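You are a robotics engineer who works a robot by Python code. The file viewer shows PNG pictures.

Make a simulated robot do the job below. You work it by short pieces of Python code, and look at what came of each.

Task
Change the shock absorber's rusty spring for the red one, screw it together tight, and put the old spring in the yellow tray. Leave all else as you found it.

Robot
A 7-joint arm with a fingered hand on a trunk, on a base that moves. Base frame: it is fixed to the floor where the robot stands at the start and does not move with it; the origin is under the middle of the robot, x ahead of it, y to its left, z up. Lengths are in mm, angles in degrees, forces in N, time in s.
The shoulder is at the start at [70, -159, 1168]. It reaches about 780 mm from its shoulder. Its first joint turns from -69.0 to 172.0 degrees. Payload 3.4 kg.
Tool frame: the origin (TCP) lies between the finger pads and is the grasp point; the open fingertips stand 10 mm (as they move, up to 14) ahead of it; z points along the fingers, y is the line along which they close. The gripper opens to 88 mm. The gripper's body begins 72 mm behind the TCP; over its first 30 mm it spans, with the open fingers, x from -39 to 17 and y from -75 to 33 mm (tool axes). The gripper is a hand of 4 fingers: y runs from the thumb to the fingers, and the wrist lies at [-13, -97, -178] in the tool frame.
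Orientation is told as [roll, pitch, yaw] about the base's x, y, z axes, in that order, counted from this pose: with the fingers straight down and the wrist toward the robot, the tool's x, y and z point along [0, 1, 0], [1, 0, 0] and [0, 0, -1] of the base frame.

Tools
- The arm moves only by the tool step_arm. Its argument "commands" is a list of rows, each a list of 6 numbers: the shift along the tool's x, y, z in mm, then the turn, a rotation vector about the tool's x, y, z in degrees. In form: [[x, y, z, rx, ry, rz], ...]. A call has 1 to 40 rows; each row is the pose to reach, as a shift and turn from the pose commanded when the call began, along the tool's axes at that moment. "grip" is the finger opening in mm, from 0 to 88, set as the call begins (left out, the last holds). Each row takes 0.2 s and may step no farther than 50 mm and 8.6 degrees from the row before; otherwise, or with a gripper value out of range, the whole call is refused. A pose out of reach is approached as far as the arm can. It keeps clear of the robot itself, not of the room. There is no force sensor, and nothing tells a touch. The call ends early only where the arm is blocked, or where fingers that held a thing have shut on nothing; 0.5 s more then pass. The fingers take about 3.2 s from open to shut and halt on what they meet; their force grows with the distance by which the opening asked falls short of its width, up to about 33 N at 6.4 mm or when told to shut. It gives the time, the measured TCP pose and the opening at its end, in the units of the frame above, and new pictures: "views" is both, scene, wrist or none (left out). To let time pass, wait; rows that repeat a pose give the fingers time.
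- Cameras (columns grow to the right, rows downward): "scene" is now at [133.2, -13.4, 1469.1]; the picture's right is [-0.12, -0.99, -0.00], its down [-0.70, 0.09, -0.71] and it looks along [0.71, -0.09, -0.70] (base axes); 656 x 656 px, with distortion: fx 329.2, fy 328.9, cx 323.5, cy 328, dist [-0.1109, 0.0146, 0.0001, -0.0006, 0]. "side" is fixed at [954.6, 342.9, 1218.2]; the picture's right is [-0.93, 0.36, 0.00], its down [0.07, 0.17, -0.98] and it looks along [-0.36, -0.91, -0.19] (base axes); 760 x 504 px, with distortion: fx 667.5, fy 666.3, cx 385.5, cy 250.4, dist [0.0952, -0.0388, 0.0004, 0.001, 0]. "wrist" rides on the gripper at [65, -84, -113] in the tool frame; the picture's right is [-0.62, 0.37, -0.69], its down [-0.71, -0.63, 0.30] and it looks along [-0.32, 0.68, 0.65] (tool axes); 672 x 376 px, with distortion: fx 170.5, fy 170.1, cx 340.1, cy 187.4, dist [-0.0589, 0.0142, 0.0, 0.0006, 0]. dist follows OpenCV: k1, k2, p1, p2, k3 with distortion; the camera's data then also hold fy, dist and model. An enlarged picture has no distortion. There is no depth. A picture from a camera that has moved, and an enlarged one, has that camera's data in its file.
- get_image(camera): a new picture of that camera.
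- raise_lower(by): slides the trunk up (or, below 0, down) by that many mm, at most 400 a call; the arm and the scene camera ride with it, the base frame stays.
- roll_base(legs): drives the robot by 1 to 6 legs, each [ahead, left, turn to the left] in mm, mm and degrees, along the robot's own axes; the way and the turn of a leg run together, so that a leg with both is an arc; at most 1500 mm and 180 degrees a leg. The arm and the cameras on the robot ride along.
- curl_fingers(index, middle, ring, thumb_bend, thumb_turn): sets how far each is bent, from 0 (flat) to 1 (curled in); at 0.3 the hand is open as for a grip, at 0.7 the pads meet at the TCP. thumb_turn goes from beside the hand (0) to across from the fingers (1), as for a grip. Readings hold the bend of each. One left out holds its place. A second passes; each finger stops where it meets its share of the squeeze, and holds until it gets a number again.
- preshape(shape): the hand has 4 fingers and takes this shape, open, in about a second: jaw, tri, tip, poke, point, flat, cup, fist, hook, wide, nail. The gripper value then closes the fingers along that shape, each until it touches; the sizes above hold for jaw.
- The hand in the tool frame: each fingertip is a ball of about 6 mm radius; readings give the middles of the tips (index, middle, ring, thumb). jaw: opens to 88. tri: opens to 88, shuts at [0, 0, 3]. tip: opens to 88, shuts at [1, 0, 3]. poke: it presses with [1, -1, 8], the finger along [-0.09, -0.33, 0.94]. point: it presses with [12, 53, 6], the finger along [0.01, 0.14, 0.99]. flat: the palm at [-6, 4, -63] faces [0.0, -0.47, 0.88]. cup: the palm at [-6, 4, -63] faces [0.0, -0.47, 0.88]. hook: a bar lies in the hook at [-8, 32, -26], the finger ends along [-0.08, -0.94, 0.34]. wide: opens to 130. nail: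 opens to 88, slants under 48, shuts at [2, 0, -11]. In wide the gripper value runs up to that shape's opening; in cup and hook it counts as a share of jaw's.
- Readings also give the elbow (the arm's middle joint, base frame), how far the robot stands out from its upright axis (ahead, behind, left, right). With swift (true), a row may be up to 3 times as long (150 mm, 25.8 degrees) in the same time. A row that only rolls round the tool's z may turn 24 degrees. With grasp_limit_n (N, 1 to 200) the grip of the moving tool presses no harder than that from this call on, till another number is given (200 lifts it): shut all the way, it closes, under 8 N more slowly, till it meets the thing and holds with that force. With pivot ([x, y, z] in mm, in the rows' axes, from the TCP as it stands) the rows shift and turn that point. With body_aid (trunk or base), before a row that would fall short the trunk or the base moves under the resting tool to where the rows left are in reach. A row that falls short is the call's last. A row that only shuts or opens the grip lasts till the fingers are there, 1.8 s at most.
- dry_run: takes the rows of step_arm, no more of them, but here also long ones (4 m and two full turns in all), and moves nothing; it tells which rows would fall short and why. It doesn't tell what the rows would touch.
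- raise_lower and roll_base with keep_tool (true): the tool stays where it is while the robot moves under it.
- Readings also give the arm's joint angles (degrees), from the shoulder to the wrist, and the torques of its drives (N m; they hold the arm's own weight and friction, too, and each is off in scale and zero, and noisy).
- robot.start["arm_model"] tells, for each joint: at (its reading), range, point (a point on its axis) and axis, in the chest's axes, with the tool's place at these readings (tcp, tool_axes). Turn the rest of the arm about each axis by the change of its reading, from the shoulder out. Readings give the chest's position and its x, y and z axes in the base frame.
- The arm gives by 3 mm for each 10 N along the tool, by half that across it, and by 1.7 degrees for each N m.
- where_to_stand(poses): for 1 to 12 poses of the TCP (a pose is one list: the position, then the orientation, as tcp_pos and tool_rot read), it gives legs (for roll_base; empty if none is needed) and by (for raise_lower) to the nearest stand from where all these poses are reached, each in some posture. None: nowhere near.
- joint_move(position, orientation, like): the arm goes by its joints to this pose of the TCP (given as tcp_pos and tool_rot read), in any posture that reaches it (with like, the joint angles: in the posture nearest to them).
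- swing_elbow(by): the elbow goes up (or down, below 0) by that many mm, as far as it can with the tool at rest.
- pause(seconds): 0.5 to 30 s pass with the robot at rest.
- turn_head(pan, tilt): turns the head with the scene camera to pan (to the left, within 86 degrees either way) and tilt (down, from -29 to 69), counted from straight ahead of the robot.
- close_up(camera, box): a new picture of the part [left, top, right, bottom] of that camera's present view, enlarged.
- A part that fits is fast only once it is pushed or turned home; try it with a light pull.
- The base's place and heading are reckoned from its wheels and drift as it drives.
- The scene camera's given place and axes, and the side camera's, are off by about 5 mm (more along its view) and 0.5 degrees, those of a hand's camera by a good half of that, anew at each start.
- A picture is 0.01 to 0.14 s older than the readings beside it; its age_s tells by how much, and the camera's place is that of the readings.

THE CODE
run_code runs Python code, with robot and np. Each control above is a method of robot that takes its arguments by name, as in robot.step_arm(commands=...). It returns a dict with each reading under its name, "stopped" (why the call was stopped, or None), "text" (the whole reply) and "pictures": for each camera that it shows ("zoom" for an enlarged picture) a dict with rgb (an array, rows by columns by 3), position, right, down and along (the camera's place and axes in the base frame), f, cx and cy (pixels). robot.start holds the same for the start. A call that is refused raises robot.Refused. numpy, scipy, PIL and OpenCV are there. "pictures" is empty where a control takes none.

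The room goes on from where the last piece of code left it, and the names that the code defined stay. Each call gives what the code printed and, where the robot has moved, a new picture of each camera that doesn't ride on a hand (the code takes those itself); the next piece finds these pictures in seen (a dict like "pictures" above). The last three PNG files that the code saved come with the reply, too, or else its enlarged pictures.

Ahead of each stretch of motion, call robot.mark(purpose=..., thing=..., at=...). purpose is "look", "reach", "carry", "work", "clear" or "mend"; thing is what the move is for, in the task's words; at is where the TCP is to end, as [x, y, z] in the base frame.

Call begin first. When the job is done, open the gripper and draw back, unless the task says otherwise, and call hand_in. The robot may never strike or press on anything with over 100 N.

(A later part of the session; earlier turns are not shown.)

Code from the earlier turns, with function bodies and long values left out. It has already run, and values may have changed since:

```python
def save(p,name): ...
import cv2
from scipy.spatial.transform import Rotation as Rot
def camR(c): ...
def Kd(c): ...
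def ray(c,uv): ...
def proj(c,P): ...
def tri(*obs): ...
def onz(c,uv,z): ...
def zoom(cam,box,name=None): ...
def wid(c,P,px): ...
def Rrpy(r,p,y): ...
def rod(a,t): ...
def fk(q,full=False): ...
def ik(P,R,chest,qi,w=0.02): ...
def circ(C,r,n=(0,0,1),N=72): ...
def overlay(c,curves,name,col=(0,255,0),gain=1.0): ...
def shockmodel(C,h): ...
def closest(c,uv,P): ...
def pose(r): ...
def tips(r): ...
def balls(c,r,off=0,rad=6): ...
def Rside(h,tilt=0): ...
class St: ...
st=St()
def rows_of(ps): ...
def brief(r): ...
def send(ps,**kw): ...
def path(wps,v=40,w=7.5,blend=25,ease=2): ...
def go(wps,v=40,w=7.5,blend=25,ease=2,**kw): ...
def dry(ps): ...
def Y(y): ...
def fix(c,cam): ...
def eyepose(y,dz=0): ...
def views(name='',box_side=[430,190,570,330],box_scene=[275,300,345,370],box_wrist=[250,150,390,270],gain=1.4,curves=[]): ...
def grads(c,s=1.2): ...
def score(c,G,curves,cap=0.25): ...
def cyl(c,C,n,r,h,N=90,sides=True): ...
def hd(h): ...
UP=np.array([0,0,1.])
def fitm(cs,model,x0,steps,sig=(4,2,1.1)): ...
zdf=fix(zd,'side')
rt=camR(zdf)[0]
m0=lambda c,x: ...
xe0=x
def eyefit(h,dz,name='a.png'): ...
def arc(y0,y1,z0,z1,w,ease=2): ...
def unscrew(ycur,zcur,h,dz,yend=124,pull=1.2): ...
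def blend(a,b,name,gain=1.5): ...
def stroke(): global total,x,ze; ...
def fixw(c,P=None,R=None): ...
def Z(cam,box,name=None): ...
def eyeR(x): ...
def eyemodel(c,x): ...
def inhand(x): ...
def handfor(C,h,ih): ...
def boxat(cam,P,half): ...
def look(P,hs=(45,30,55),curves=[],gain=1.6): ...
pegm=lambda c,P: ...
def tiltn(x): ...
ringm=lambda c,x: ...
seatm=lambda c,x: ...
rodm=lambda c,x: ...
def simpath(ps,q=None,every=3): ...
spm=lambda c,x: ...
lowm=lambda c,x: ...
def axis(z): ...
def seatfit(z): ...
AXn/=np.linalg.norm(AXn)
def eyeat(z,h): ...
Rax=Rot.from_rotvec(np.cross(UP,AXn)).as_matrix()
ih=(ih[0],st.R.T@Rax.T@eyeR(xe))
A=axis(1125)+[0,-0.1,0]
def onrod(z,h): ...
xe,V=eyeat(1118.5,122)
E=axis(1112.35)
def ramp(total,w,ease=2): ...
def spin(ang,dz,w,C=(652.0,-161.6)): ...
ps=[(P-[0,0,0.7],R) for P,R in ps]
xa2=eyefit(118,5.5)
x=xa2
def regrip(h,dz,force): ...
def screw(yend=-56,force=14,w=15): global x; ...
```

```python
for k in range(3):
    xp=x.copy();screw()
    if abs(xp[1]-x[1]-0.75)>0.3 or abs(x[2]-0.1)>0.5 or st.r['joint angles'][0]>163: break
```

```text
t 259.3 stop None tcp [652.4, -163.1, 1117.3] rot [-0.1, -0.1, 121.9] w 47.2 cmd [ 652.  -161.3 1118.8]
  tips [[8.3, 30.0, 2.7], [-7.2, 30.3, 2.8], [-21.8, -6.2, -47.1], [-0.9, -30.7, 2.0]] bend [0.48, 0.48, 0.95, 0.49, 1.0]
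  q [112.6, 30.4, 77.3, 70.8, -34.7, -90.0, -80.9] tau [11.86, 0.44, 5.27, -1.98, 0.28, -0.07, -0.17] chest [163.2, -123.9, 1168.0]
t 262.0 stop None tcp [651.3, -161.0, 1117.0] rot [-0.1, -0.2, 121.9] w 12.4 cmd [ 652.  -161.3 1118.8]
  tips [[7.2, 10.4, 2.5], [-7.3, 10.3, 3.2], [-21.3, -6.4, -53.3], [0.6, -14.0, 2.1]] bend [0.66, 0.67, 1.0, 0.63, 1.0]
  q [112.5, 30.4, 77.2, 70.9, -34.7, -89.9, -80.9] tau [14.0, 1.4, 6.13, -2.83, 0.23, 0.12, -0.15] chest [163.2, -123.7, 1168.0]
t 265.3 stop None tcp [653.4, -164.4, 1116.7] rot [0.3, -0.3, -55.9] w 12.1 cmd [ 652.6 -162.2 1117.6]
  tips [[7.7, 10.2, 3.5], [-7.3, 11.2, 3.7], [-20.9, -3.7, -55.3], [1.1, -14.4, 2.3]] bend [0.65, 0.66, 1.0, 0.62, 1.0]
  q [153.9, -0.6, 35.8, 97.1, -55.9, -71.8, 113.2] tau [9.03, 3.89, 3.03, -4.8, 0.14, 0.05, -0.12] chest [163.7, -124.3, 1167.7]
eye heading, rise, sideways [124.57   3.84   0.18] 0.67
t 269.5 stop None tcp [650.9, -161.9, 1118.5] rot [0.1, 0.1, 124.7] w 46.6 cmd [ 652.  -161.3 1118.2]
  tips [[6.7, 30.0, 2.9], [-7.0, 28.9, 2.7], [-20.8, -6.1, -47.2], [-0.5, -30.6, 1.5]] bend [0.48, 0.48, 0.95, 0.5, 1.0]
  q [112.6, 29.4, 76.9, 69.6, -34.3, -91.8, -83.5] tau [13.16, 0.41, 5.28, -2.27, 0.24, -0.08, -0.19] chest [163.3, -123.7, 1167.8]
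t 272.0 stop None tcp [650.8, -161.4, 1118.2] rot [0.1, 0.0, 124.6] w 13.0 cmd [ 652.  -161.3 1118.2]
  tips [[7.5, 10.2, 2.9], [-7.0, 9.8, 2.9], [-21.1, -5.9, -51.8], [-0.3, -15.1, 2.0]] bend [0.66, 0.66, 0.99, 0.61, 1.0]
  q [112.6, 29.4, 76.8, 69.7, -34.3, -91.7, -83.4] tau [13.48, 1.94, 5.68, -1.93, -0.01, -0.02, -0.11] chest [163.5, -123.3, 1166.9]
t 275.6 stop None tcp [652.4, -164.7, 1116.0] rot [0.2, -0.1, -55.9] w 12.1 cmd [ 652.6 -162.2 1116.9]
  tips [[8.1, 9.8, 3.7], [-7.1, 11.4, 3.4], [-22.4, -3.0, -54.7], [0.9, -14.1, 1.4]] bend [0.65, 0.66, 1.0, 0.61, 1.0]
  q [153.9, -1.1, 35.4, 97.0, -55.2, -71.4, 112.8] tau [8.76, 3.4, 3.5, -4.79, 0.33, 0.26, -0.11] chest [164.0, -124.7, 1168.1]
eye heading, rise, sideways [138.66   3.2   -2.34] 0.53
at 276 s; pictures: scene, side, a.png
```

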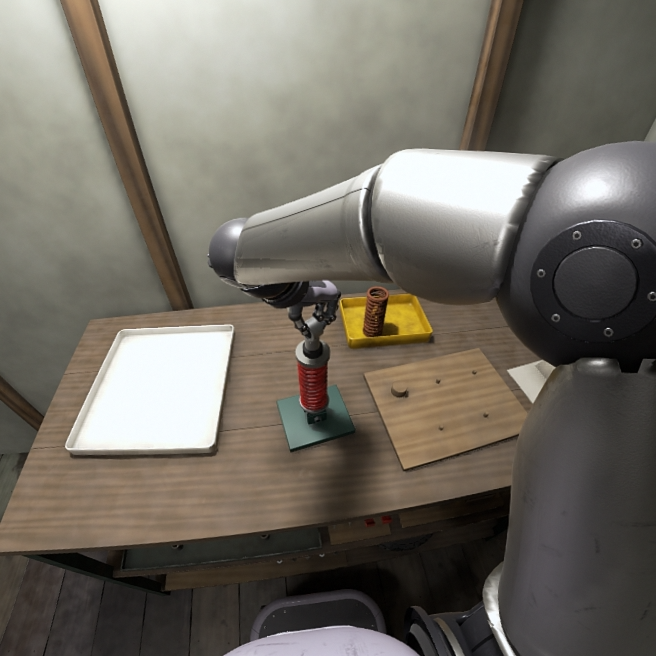

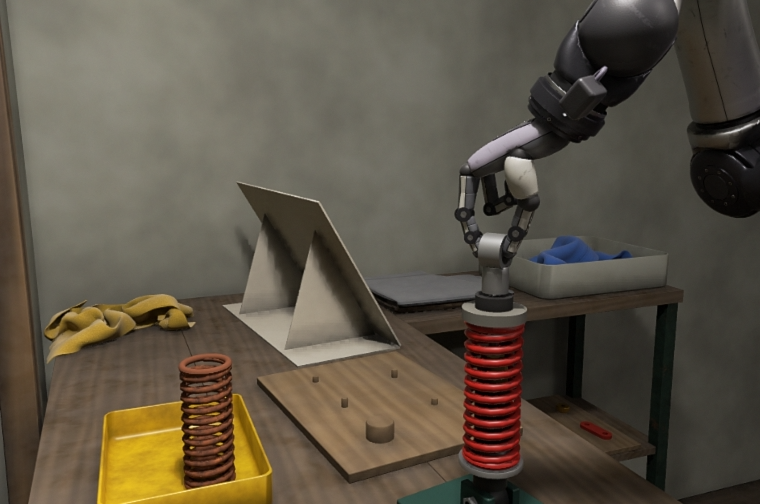

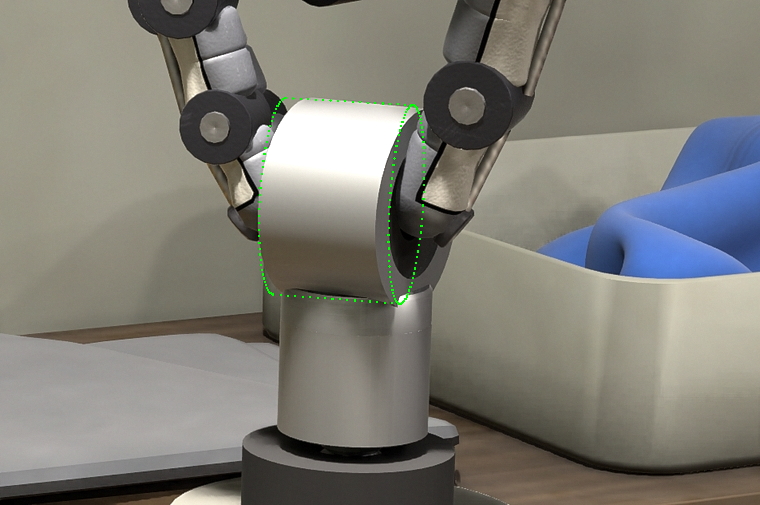

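```python
def eyefit(h,dz,name='a.png',spread=(-8,0,8)):
    c=Z('side',[450,215,550,305])
    def m(c,x):
        C=E+(x[1]+xe0[1])*UP+(x[2]+xe0[2])*rt
        return cyl(c,C,hd(x[0]),xe0[3],xe0[4])+cyl(c,C-25.5*AXn,AXn,11.85,23)[1:]
    best=max((fitm([c],m,[h+d,dz,0.15],[4,1,.5],sig=sg) for d in spread for sg in ((3,1.1),(1.5,1.1))),key=lambda a:a[1])
    overlay(c,m(c,best[0]),name,gain=1.5);print('eye heading, rise, sideways',best[0],round(best[1],2));return best[0]
x=eyefit(124,3.1)
assert abs(x[0]-124)<8 and abs(x[2])<0.6
for k in range(2):
    xp=x.copy();screw()
    if abs(xp[1]-x[1]-0.75)>0.3 or abs(x[2]-0.1)>0.5 or st.r['joint angles'][0]>163: break
```

```text
eye heading, rise, sideways [123.63   3.1    0.22] 0.76
t 279.6 stop None tcp [651.1, -162.6, 1117.7] rot [0.1, -0.1, 123.4] w 48.4 cmd [ 652.  -161.3 1117.5]
  tips [[7.2, 29.1, 3.0], [-6.6, 29.4, 3.6], [-20.3, -6.0, -47.1], [0.8, -29.9, 2.3]] bend [0.49, 0.49, 0.95, 0.47, 1.0]
  q [112.8, 30.0, 76.5, 70.4, -34.1, -90.7, -82.5] tau [12.12, 0.26, 5.19, -2.11, 0.22, -0.12, -0.16] chest [164.5, -124.0, 1168.2]
t 281.9 stop None tcp [651.4, -160.8, 1116.5] rot [0.1, -0.1, 123.4] w 11.6 cmd [ 652.  -161.3 1117.5]
  tips [[8.3, 9.2, 3.0], [-5.4, 10.3, 3.1], [-21.1, -6.3, -50.8], [0.3, -13.8, 2.1]] bend [0.66, 0.67, 0.99, 0.62, 1.0]
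  q [112.8, 29.9, 76.4, 70.6, -34.1, -90.5, -82.4] tau [13.19, 1.32, 5.62, -2.24, 0.24, -0.14, -0.06] chest [164.8, -123.6, 1168.2]
t 285.3 stop None tcp [653.8, -164.9, 1115.1] rot [0.1, -0.2, -55.7] w 12.0 cmd [ 652.6 -162.2 1116.2]
  tips [[6.4, 11.5, 3.1], [-6.8, 10.3, 2.9], [-21.2, -2.4, -56.7], [2.2, -12.7, 1.9]] bend [0.65, 0.66, 1.0, 0.63, 1.0]
  q [154.2, -1.5, 35.0, 97.2, -54.9, -70.8, 112.5] tau [8.72, 3.63, 3.27, -4.72, 0.3, 0.35, -0.09] chest [163.4, -124.1, 1167.8]
eye heading, rise, sideways [120.24   2.37   0.27] 0.76
t 289.3 stop None tcp [650.3, -160.8, 1117.2] rot [0.2, -0.2, 120.2] w 46.7 cmd [ 652.  -161.3 1116.7]
  tips [[7.3, 29.4, 3.2], [-7.3, 30.5, 3.8], [-21.3, -5.8, -46.6], [0.1, -30.8, 1.4]] bend [0.49, 0.48, 0.95, 0.5, 1.0]
  q [113.0, 31.2, 76.6, 72.2, -34.6, -88.4, -79.4] tau [12.39, 0.47, 5.25, -2.29, 0.27, -0.09, -0.17] chest [163.6, -123.8, 1168.4]
t 291.8 stop None tcp [651.9, -161.7, 1116.7] rot [0.1, -0.2, 120.2] w 13.5 cmd [ 652.  -161.3 1116.7]
  tips [[7.4, 11.3, 2.5], [-6.3, 10.9, 2.5], [-21.6, -6.1, -50.4], [0.6, -13.7, 1.6]] bend [0.66, 0.66, 0.99, 0.63, 1.0]
  q [112.9, 31.2, 76.6, 72.2, -34.6, -88.3, -79.5] tau [12.78, 1.09, 6.01, -1.77, 0.42, 0.07, -0.08] chest [163.9, -123.8, 1168.3]
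t 295.2 stop None tcp [652.6, -164.4, 1115.8] rot [0.3, 0.0, -55.9] w 12.9 cmd [ 652.6 -162.2 1115.5]
  tips [[7.3, 12.0, 2.9], [-6.3, 10.9, 2.5], [-20.7, -4.1, -55.3], [1.6, -12.4, 1.7]] bend [0.65, 0.65, 1.0, 0.63, 1.0]
  q [154.6, -1.7, 34.6, 97.3, -54.2, -70.4, 112.4] tau [8.71, 4.09, 2.11, -4.84, -0.08, -0.14, -0.08] chest [164.1, -123.8, 1168.0]
eye heading, rise, sideways [122.27   1.66   0.23] 0.76
at 295 s; pictures: scene, side, a.png
```

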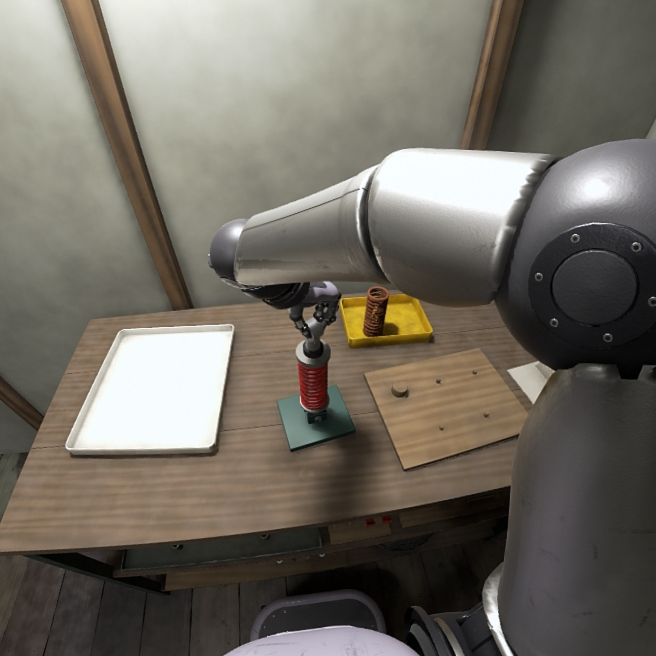

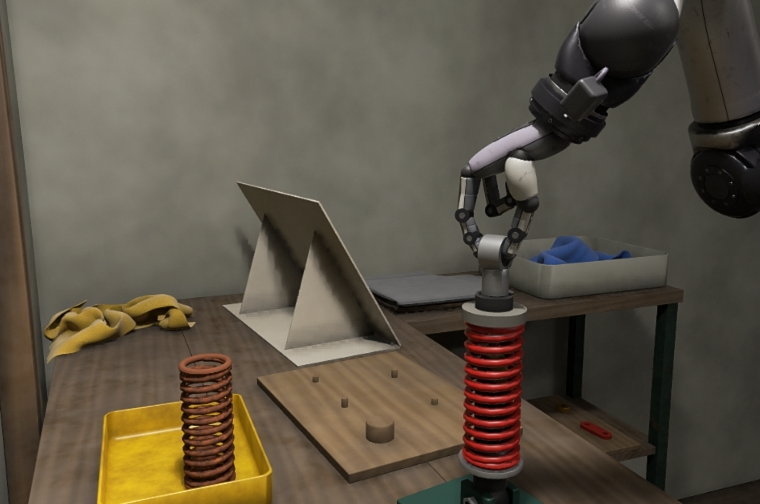

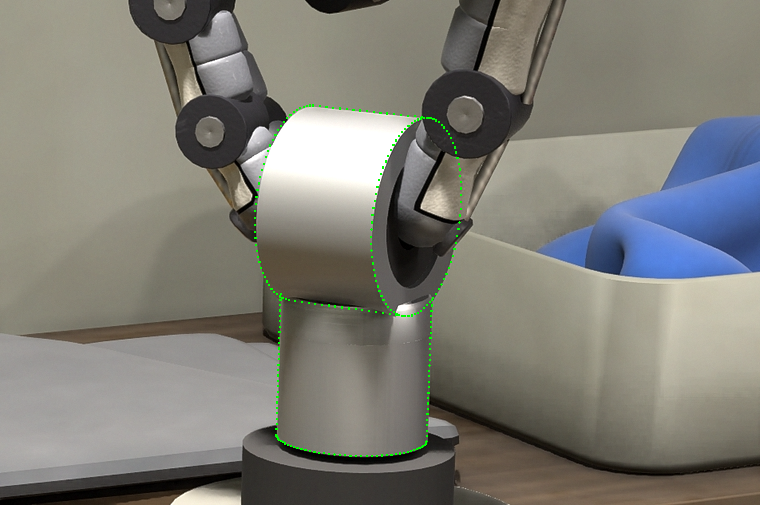

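```python
Eold=np.array([651.9,-159.58,1112.35])
def m(c,x):
    C=Eold+(x[1]+xe0[1])*UP+(x[2]+xe0[2])*rt
    return cyl(c,C,hd(x[0]),xe0[3],xe0[4])+cyl(c,C-25.5*AXn,AXn,11.85,23)[1:]
print('baseline',fitm([zdf],m,[12,0,0],[4,1,.5],sig=(2,1.1)))
screw()
stand0=Z('side',[380,400,560,504]);standS0=Z('scene',[265,350,365,455])
```

```text
baseline (array([11.68,  0.17,  0.11]), np.float64(0.7335379956584329))
t 299.2 stop None tcp [652.0, -162.0, 1115.1] rot [0.1, 0.0, 122.5] w 46.8 cmd [ 652.  -161.3 1116. ]
  tips [[7.8, 29.2, 3.7], [-7.8, 29.2, 3.1], [-21.1, -6.7, -45.7], [0.6, -30.0, 1.8]] bend [0.48, 0.49, 0.95, 0.49, 1.0]
  q [112.7, 30.2, 76.6, 70.9, -34.4, -89.9, -81.6] tau [12.48, 0.63, 4.9, -1.93, 0.23, -0.07, -0.15] chest [163.7, -124.0, 1166.4]
t 301.7 stop None tcp [651.1, -160.9, 1113.5] rot [0.1, 0.0, 122.4] w 11.4 cmd [ 652.  -161.3 1116. ]
  tips [[8.0, 8.9, 3.9], [-8.6, 9.5, 3.6], [-20.4, -6.1, -52.3], [0.0, -14.9, 2.2]] bend [0.66, 0.66, 0.99, 0.63, 1.0]
  q [112.6, 30.2, 76.6, 71.0, -34.4, -89.8, -81.6] tau [13.71, 1.52, 5.97, -2.3, 0.24, 0.04, -0.13] chest [163.9, -123.9, 1166.4]
t 305.1 stop None tcp [653.0, -165.4, 1114.4] rot [0.1, -0.2, -56.1] w 10.7 cmd [ 652.6 -162.2 1114.8]
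  tips [[6.7, 10.9, 4.0], [-7.2, 10.6, 2.7], [-21.7, -4.0, -55.4], [1.9, -13.7, 2.5]] bend [0.65, 0.66, 1.0, 0.64, 1.0]
  q [154.6, -2.3, 34.2, 97.3, -53.8, -70.2, 112.5] tau [9.12, 3.89, 3.72, -5.32, 0.07, 0.31, -0.07] chest [163.3, -124.8, 1168.3]
eye heading, rise, sideways [118.63   0.92   0.24] 0.78
at 305 s; pictures: scene, side, a.png
```

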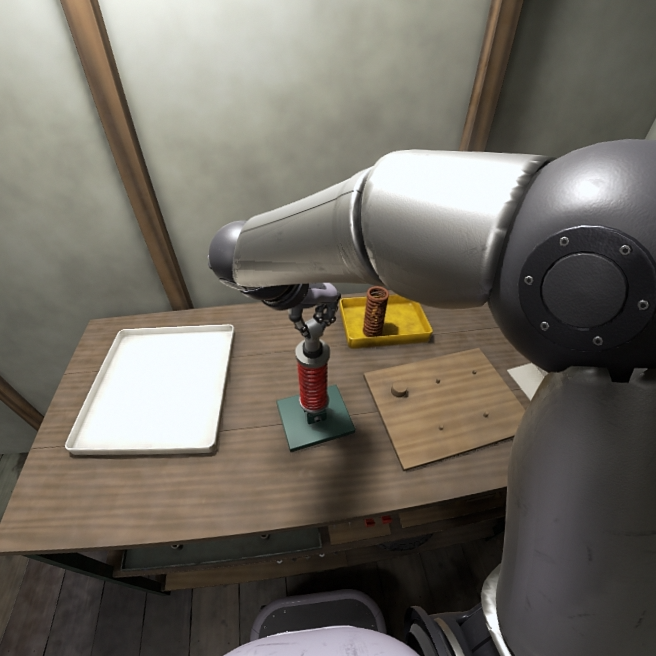

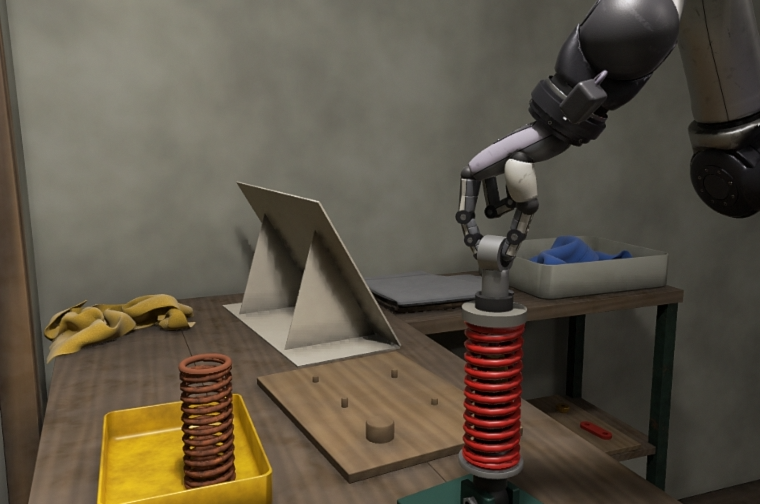

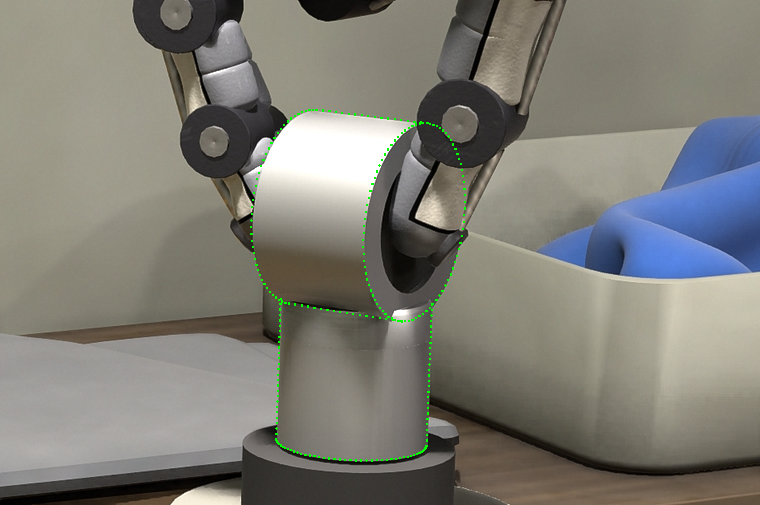

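```python
dry([eyepose(y,-1) for y in (-65,-75,-85,-95,-105)])
screw(yend=-56,force=200,w=13)
st1=Z('side',[380,400,560,504]);blend(stand0,st1,'b.png',2)
Z('scene',[275,300,345,370],'c.png');
```

```text
every row is in reach
fingertips at the last pose, as now bent (base frame): [[656.0, -175.0, 1110.0], [642.0, -172.0, 1111.0], [632.0, -153.0, 1169.0], [657.0, -151.0, 1112.0]]
t 309.2 stop None tcp [652.6, -163.0, 1115.6] rot [0.3, 0.0, 118.7] w 46.4 cmd [ 652.  -161.3 1115.3]
  tips [[7.0, 28.6, 2.5], [-8.0, 30.4, 3.3], [-21.1, -6.5, -47.5], [-0.1, -29.3, 2.0]] bend [0.49, 0.48, 0.95, 0.49, 1.0]
  q [113.4, 31.5, 75.9, 72.8, -34.6, -87.3, -78.4] tau [12.27, 0.26, 5.39, -1.99, 0.26, -0.02, -0.14] chest [163.4, -123.4, 1167.1]
t 311.5 stop None tcp [652.1, -162.2, 1113.6] rot [0.2, -0.4, 118.6] w 9.2 cmd [ 652.  -161.3 1115.3]
  tips [[8.0, 10.0, 3.9], [-8.3, 10.3, 2.8], [-20.5, -5.9, -51.5], [0.6, -13.3, 1.8]] bend [0.66, 0.67, 0.99, 0.63, 1.0]
  q [113.1, 31.7, 76.0, 73.0, -34.4, -87.0, -78.5] tau [14.41, 1.87, 6.85, -2.4, 0.33, -0.13, -0.1] chest [164.0, -124.0, 1167.9]
t 315.2 stop None tcp [653.3, -165.2, 1112.9] rot [0.0, -0.5, -55.7] w 8.5 cmd [ 652.6 -162.2 1114. ]
  tips [[6.7, 9.6, 3.0], [-8.3, 10.3, 2.8], [-21.0, -4.1, -56.0], [0.6, -13.3, 1.8]] bend [0.66, 0.67, 1.0, 0.63, 1.0]
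  q [155.1, -2.9, 33.6, 97.6, -53.4, -69.2, 112.1] tau [9.85, 4.24, 2.82, -5.57, 0.09, 0.04, -0.1] chest [163.6, -124.5, 1167.6]
eye heading, rise, sideways [120.94   0.22   0.29] 0.66
at 315 s; pictures: scene, side, a.png, b.png, c.png
```

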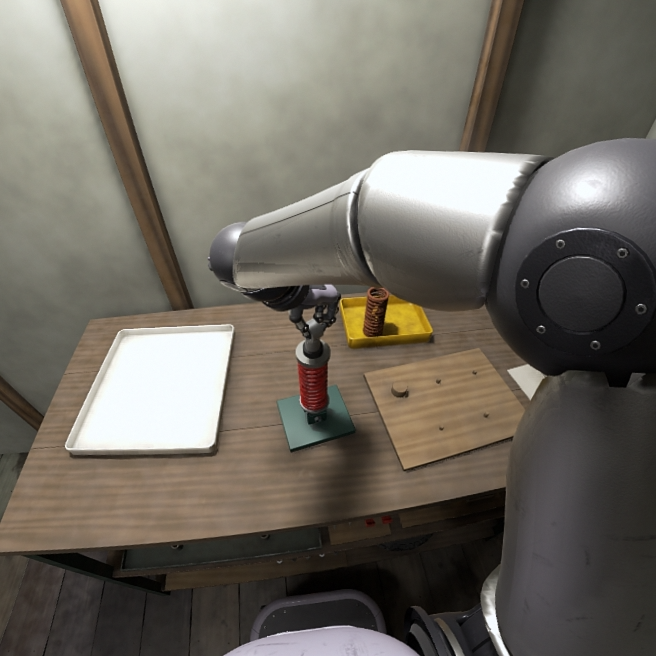

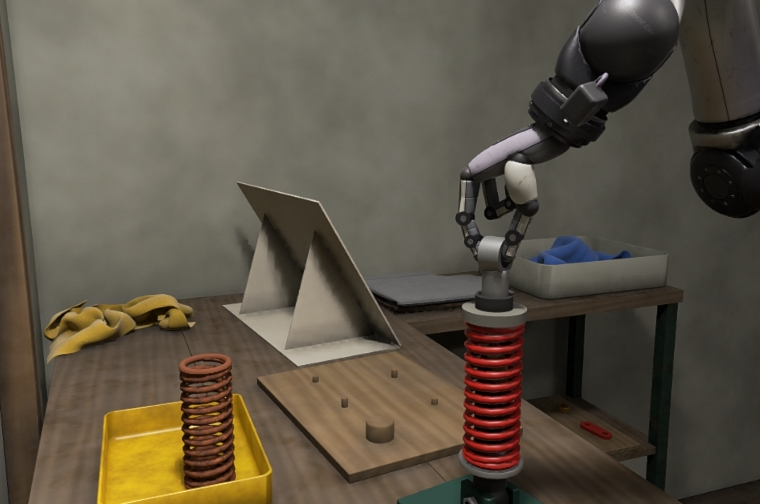

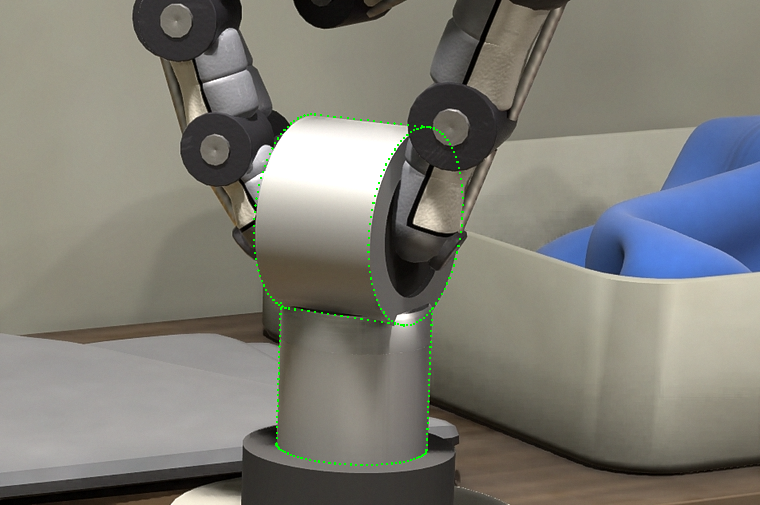

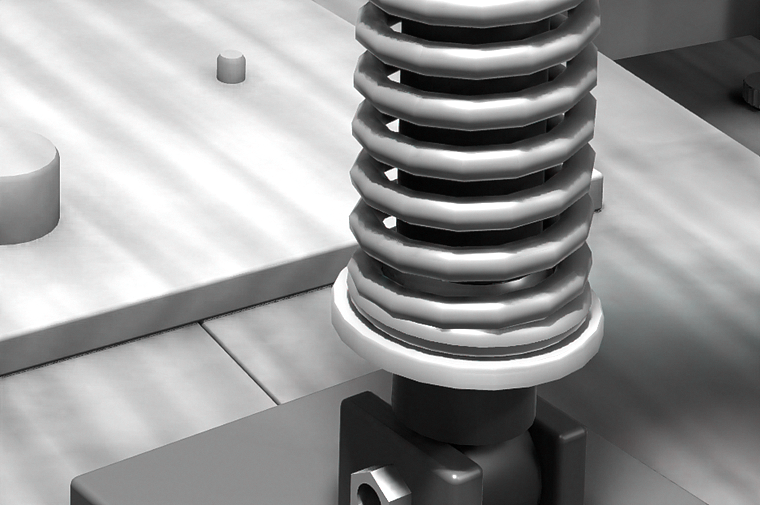

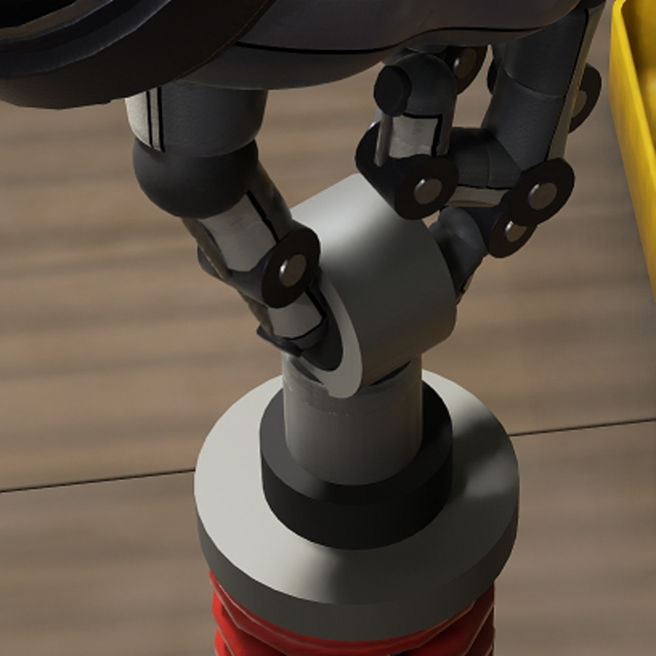

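```python
zc=st.P[2]-eyepose(-56,0)[0][2]
r=send(arc(-56,-78,zc,zc,4,ease=1))
x=eyefit(110,0.2,spread=(-10,-5,0,5,10))
st1=Z('side',[380,400,560,504]);blend(stand0,st1,'b.png',2)
Z('scene',[275,300,345,370],'c.png');
```

```text
t 317.0 stop None tcp [652.1, -164.5, 1112.2] rot [0.0, -0.4, -77.7] w 8.3 cmd [ 652.4 -162.2 1114. ]
  tips [[6.7, 9.6, 3.0], [-6.0, 10.3, 2.8], [-21.0, -4.1, -56.0], [0.6, -13.3, 1.8]] bend [0.66, 0.67, 1.0, 0.63, 1.0]
  q [150.1, -8.9, 30.8, 86.4, -43.6, -82.1, 123.3] tau [10.95, 4.68, 2.13, -6.14, -0.03, 0.23, -0.1] chest [164.1, -124.1, 1168.0]
eye heading, rise, sideways [99.41  0.06  0.26] 0.64
at 317 s; pictures: scene, side, a.png, b.png, c.png
```

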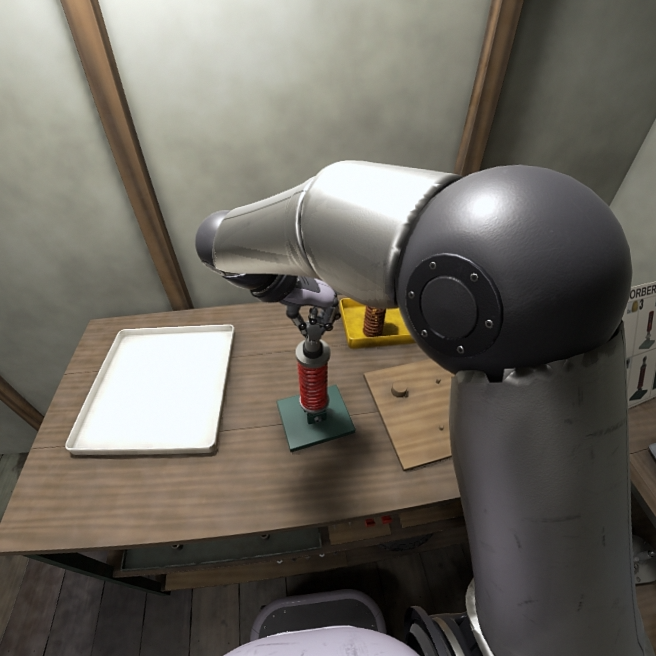

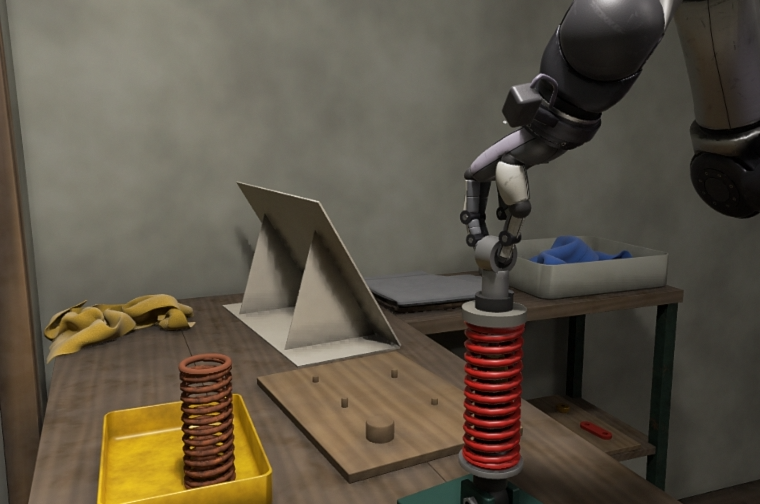

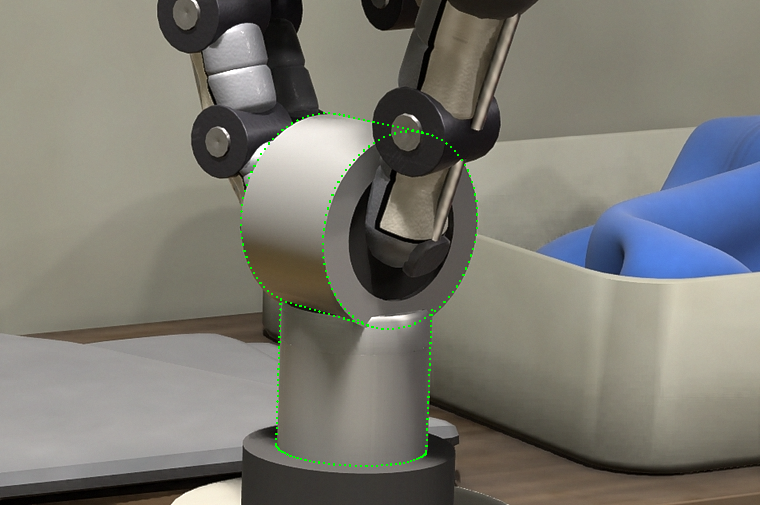

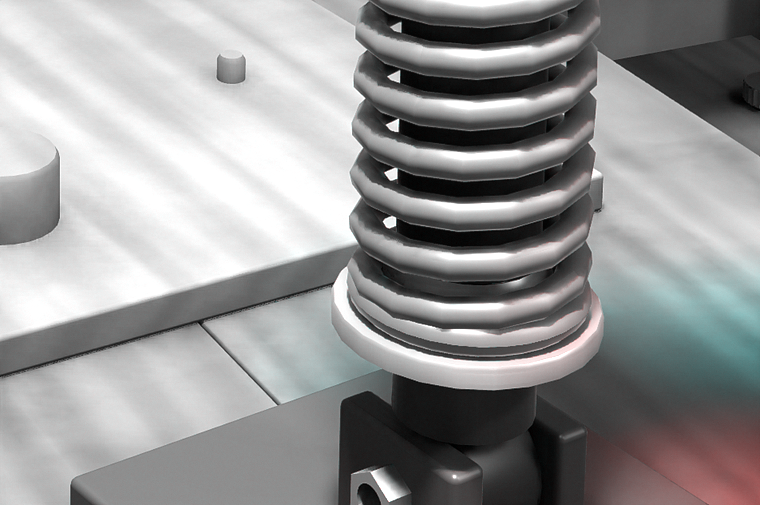

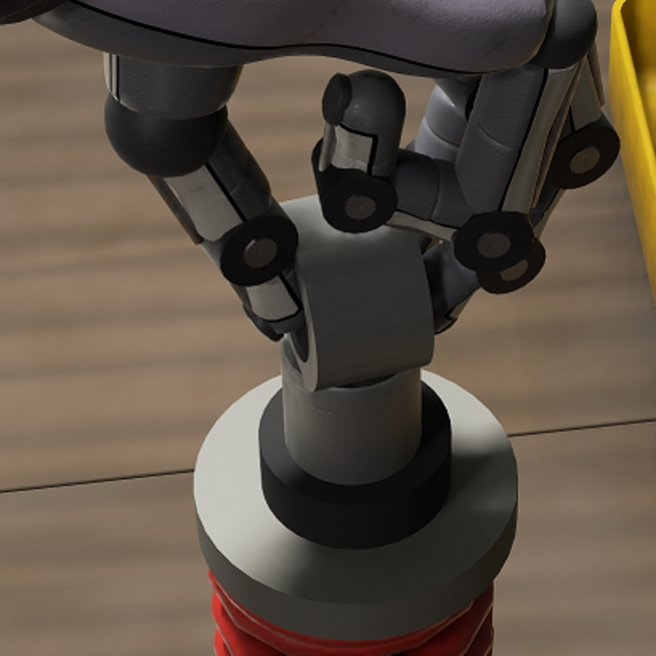

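```python
robot.mark(purpose='work',thing="screw the top eye tight",at=[652,-162,1114])
h=x[0];regrip(h,0.1,200);zc=-0.9
x=eyefit(h,0.1);lag0=x[0]-h;print('lag0',lag0)
def standshift():
    s=Z('side',[380,400,560,504]);blend(stand0,s,'b.png',2)
    A=np.asarray(stand0['rgb'],np.float32).mean(2);B=np.asarray(s['rgb'],np.float32).mean(2)
    res=cv2.matchTemplate(B[420:504,20:220],A[455:495,55:125],cv2.TM_CCOEFF_NORMED);_,mx,_,loc=cv2.minMaxLoc(res)
    return loc[0]-35,loc[1]-35,round(mx,2)
def tighten(step):
    global h,x,zc
    r=send(arc(h,h-step,zc,zc-step/240,5,ease=1));h-=step;zc-=step/240
    x=eyefit(x[0]-step/2,x[1],spread=tuple(np.linspace(-step/2,step/2,5)));sh=standshift()
    print('hand',round(h,1),'eye',round(x[0],1),'lag',round(x[0]-h-lag0,1),'stand',sh)
    return x[0]-h-lag0,sh
for k in range(3):
    lag,sh=tighten(28)
    if lag>6 or abs(sh[0])>3 or abs(sh[1])>3: break
Z('scene',[275,300,345,370],'c.png');
```

```text
t 321.3 stop None tcp [652.1, -162.0, 1114.6] rot [0.3, 0.0, 99.6] w 47.4 cmd [ 652.2 -161.3 1114.4]
  tips [[8.2, 29.4, 2.8], [-6.8, 30.0, 3.6], [-19.8, -5.9, -47.4], [0.1, -29.7, 2.6]] bend [0.49, 0.48, 0.95, 0.48, 1.0]
  q [117.0, 38.1, 73.2, 83.4, -37.5, -73.5, -60.7] tau [11.08, -0.15, 5.49, -1.98, 0.18, 0.25, -0.13] chest [163.8, -123.7, 1167.6]
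t 324.7 stop None tcp [653.5, -162.9, 1111.4] rot [0.3, -0.2, 99.6] w 10.5 cmd [ 652.2 -161.3 1114.4]
  tips [[5.9, 10.4, 3.3], [-7.7, 11.1, 3.4], [-21.0, -3.5, -54.9], [0.7, -12.6, 1.3]] bend [0.67, 0.67, 1.0, 0.64, 1.0]
  q [116.8, 38.3, 73.2, 83.6, -37.4, -73.1, -60.8] tau [14.86, 0.62, 8.7, -2.75, 1.04, 0.31, 0.04] chest [165.0, -124.3, 1167.0]
eye heading, rise, sideways [96.42  0.05  0.32] 0.72
lag0 -2.99061087525169
t 326.6 stop None tcp [650.6, -162.5, 1112.8] rot [0.4, -0.2, 71.8] w 9.3 cmd [ 652.4 -161.3 1114.3]
  tips [[5.0, 9.3, 1.9], [-8.0, 11.4, 4.0], [-21.0, -3.5, -54.9], [-4.6, -12.7, 2.3]] bend [0.68, 0.64, 1.0, 0.64, 1.0]
  q [127.3, 43.5, 63.4, 97.8, -45.9, -54.4, -30.4] tau [15.0, 0.94, 8.29, -4.82, -0.09, 1.36, -0.05] chest [163.3, -124.7, 1167.6]
eye heading, rise, sideways [83.65 -0.03  0.26] 0.61
hand 71.4 eye 83.6 lag 15.2 stand (0, 0, 1.0)
at 327 s; pictures: scene, side, a.png, b.png, c.png
```

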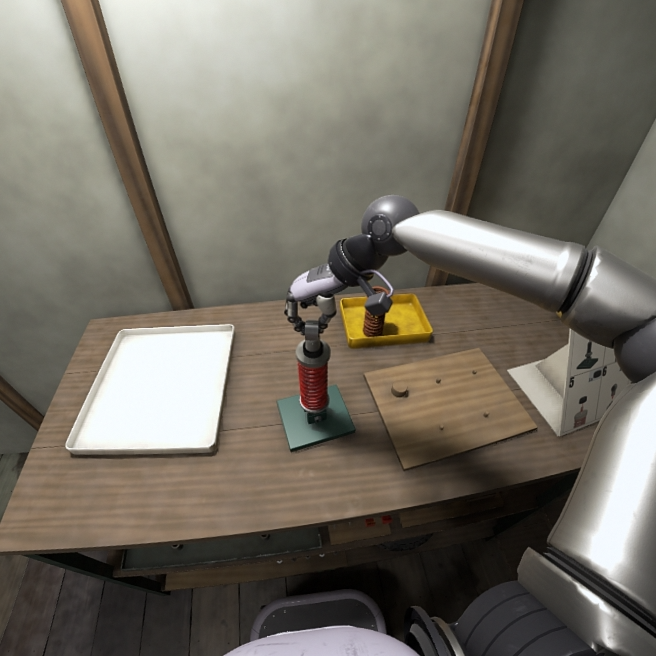

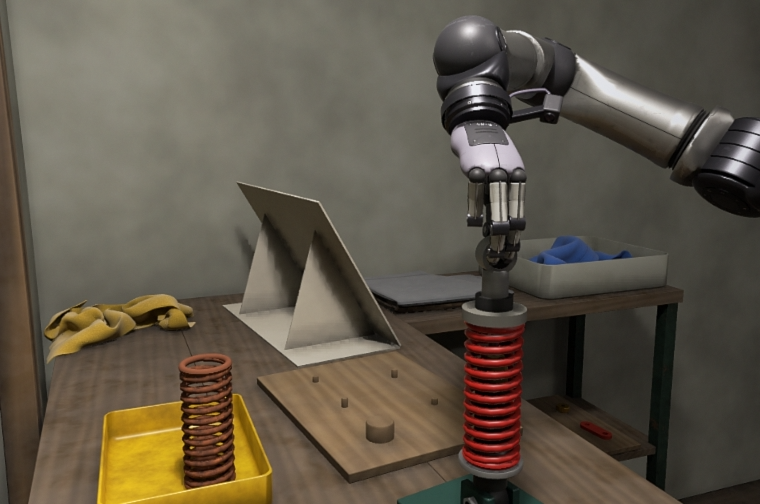

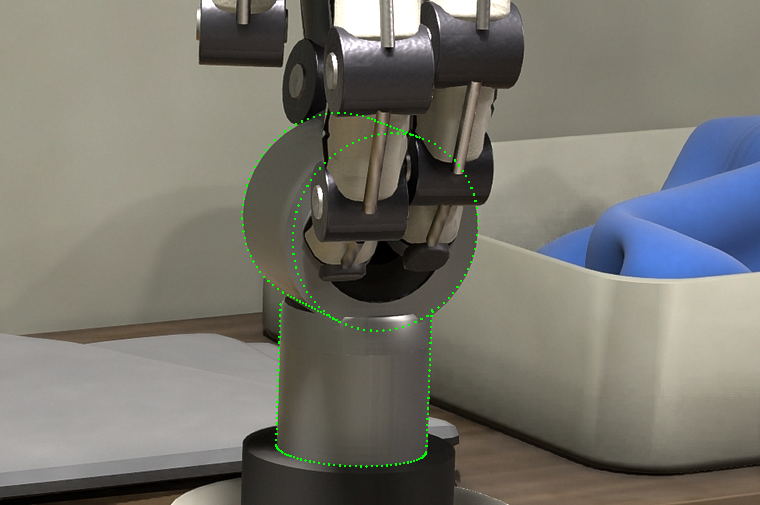

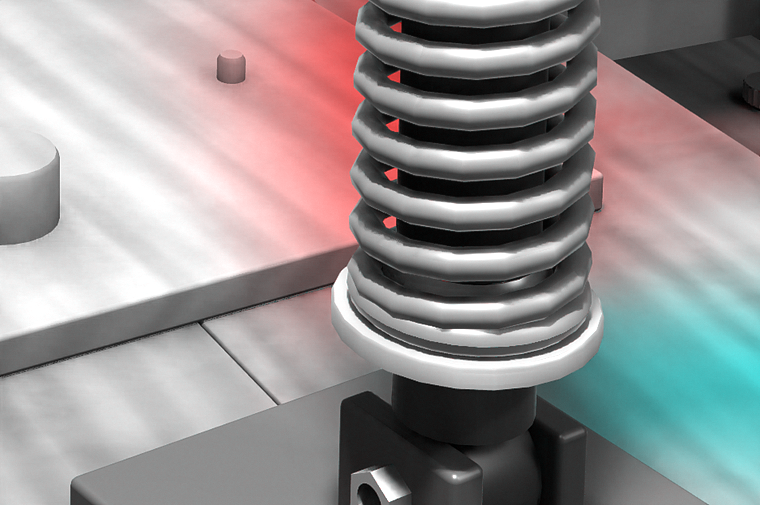

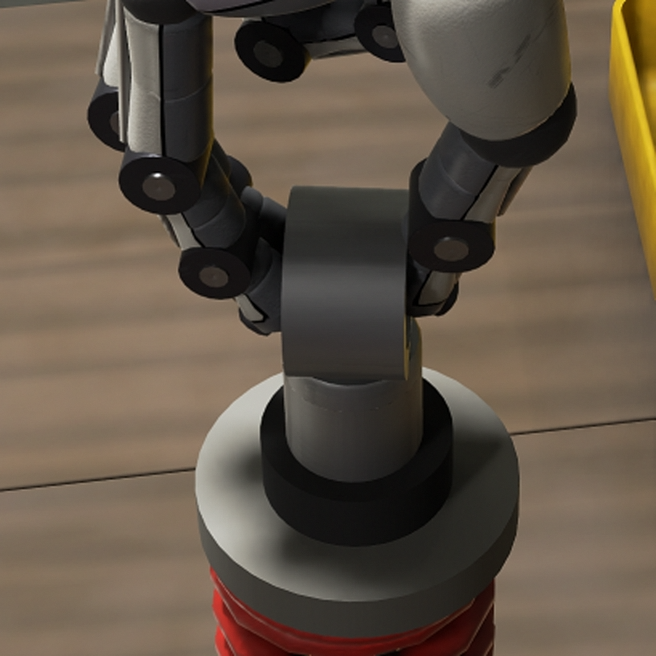

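```python
sc0=Z('scene',[275,300,345,370])
lag,sh=tighten(13)
sc1=Z('scene',[275,300,345,370],'c.png')
for c in (sc0,sc1): print(fitm([c],lambda c,x:eyemodel(c,[x[1],x[2],1112,0,0,x[0]]),[82,652.3,-161.5],[3,1,1],sig=(3,1.1)))
```

```text
t 328.0 stop None tcp [653.6, -162.2, 1112.3] rot [0.0, -0.3, 58.8] w 9.0 cmd [ 652.5 -161.3 1114.3]
  tips [[5.5, 8.9, 1.7], [-7.2, 12.2, 4.2], [-21.0, -3.5, -54.9], [-4.6, -12.7, 2.3]] bend [0.68, 0.64, 1.0, 0.64, 1.0]
  q [132.9, 43.9, 58.5, 103.5, -53.8, -47.6, -12.2] tau [13.18, 0.83, 7.51, -4.9, -0.22, 0.97, 0.05] chest [164.2, -123.7, 1166.8]
eye heading, rise, sideways [74.53 -0.03  0.27] 0.57
hand 58.4 eye 74.5 lag 19.1 stand (0, 0, 1.0)
(array([  82.34,  653.54, -161.28]), np.float64(0.8191701675913109))
(array([  75.23,  653.53, -161.29]), np.float64(0.6767798358420742))
at 328 s; pictures: scene, side, a.png, b.png, c.png
```

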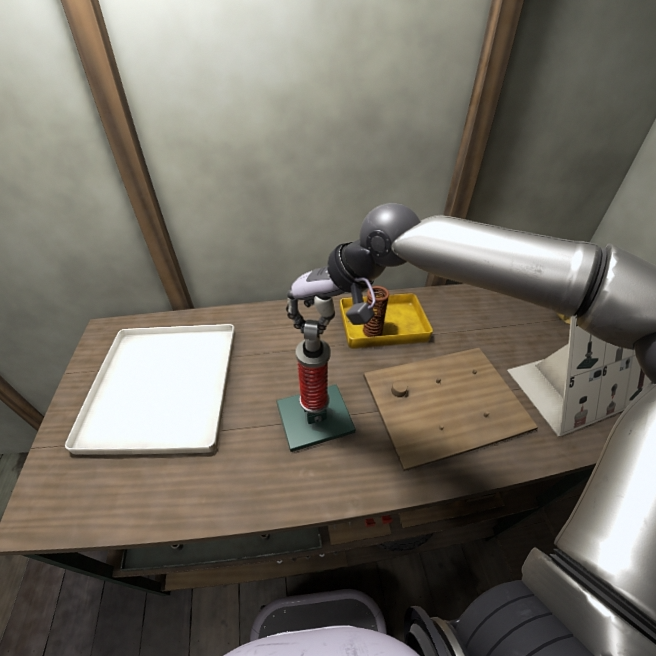

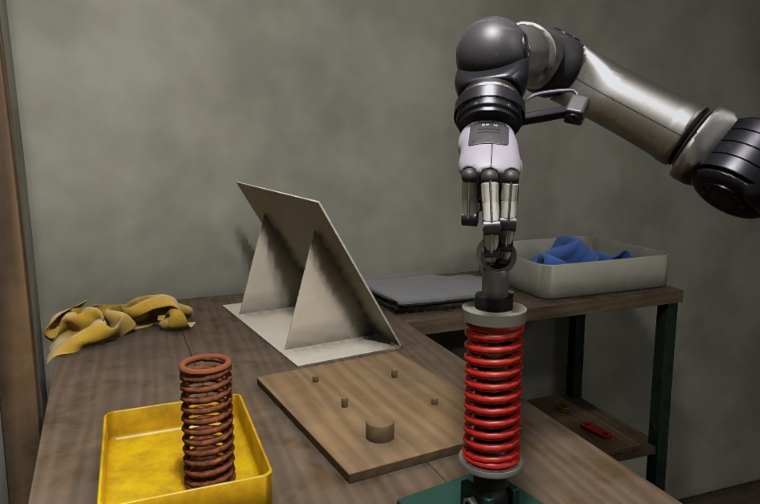

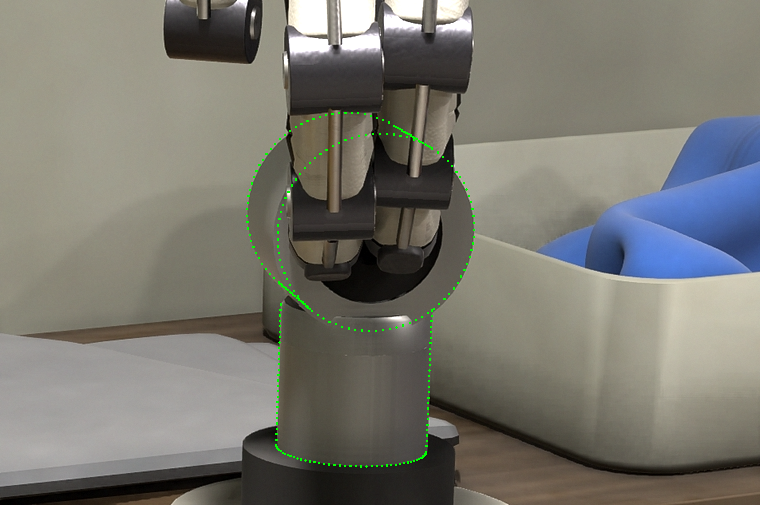

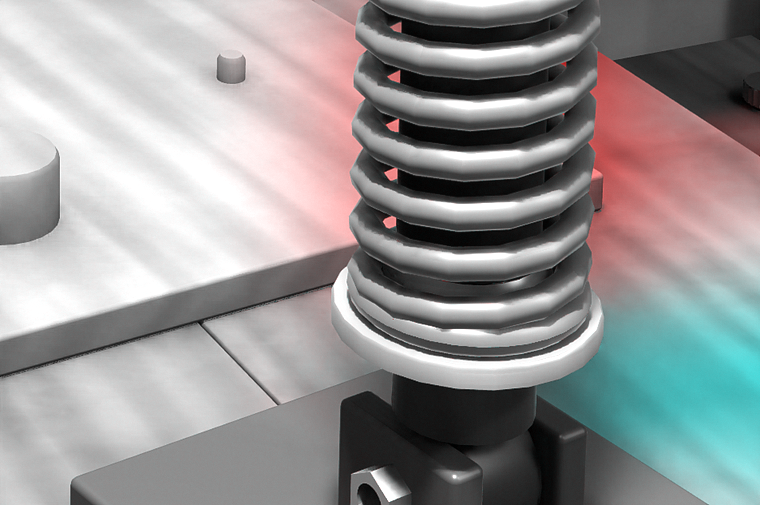

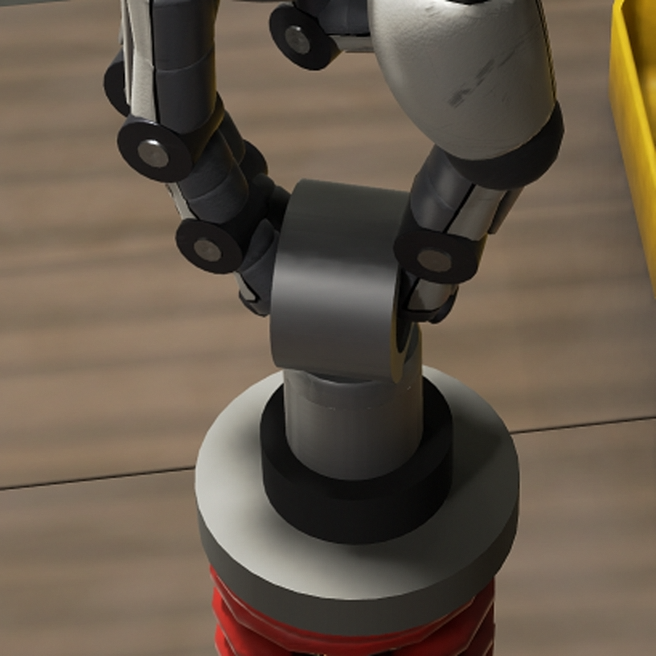

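```python
def headS(h0):
    c=Z('scene',[275,300,345,370],'c.png')
    return max((fitm([c],lambda c,x:eyemodel(c,[x[1],x[2],1112,0,0,x[0]]),[h0+d,653.3,-161.3],[3,1,1],sig=(3,1.1)) for d in (-6,0,6)),key=lambda a:a[1])
hs=75.2
for k in range(3):
    lag,sh=tighten(14)
    f=headS(x[0]);print('scene heading',f);moved=hs-f[0][0];hs=f[0][0]
    if moved<4 or lag>30 or abs(sh[0])>3 or abs(sh[1])>3: break
```

```text
t 329.4 stop None tcp [653.5, -162.0, 1112.4] rot [0.2, -0.5, 44.9] w 9.0 cmd [ 652.6 -161.4 1114.2]
  tips [[7.4, 8.9, 2.1], [-7.2, 13.2, 4.3], [-21.0, -3.5, -54.9], [-4.6, -12.7, 2.3]] bend [0.68, 0.63, 1.0, 0.64, 1.0]
  q [140.9, 41.3, 50.6, 108.5, -61.0, -41.8, 8.5] tau [13.84, 0.61, 6.95, -6.01, -0.7, 0.88, 0.1] chest [164.2, -122.6, 1168.0]
eye heading, rise, sideways [58.44 -0.02  0.27] 0.59
hand 44.4 eye 58.4 lag 17.0 stand (0, 0, 1.0)
scene heading (array([  58.72,  653.24, -161.41]), np.float64(0.6743333884720418))
t 330.7 stop None tcp [653.9, -162.0, 1112.6] rot [0.3, -0.7, 31.3] w 8.8 cmd [ 652.7 -161.5 1114.2]
  tips [[7.4, 8.9, 2.1], [-6.3, 14.5, 3.2], [-21.0, -3.5, -54.9], [-4.6, -12.7, 2.3]] bend [0.69, 0.63, 1.0, 0.64, 1.0]
  q [147.6, 36.5, 44.2, 112.2, -69.1, -38.7, 31.1] tau [13.35, 0.93, 5.94, -6.84, -0.85, 0.56, 0.22] chest [162.8, -123.1, 1167.5]
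eye heading, rise, sideways [50.97 -0.64  0.33] 0.59
hand 30.4 eye 51.0 lag 23.6 stand (0, 0, 1.0)
scene heading (array([  50.33,  653.5 , -161.47]), np.float64(0.6345695205517783))
t 331.9 stop None tcp [652.5, -159.9, 1114.2] rot [0.5, -0.5, 17.7] w 8.4 cmd [ 652.8 -161.6 1114.1]
  tips [[6.4, 7.7, 1.1], [-5.1, 14.2, 4.8], [-21.0, -3.5, -54.9], [-5.9, -12.4, 2.4]] bend [0.7, 0.62, 1.0, 0.64, 1.0]
  q [153.4, 29.0, 38.8, 114.0, -73.0, -37.9, 51.4] tau [12.07, 1.18, 4.2, -6.59, -0.75, -0.22, 0.24] chest [162.6, -122.8, 1167.5]
eye heading, rise, sideways [45.69 -0.61  0.29] 0.63
hand 16.4 eye 45.7 lag 32.3 stand (0, 0, 1.0)
scene heading (array([  45.25,  653.35, -161.41]), np.float64(0.6485935590629406))
at 332 s; pictures: scene, side, a.png, b.png, c.png
```

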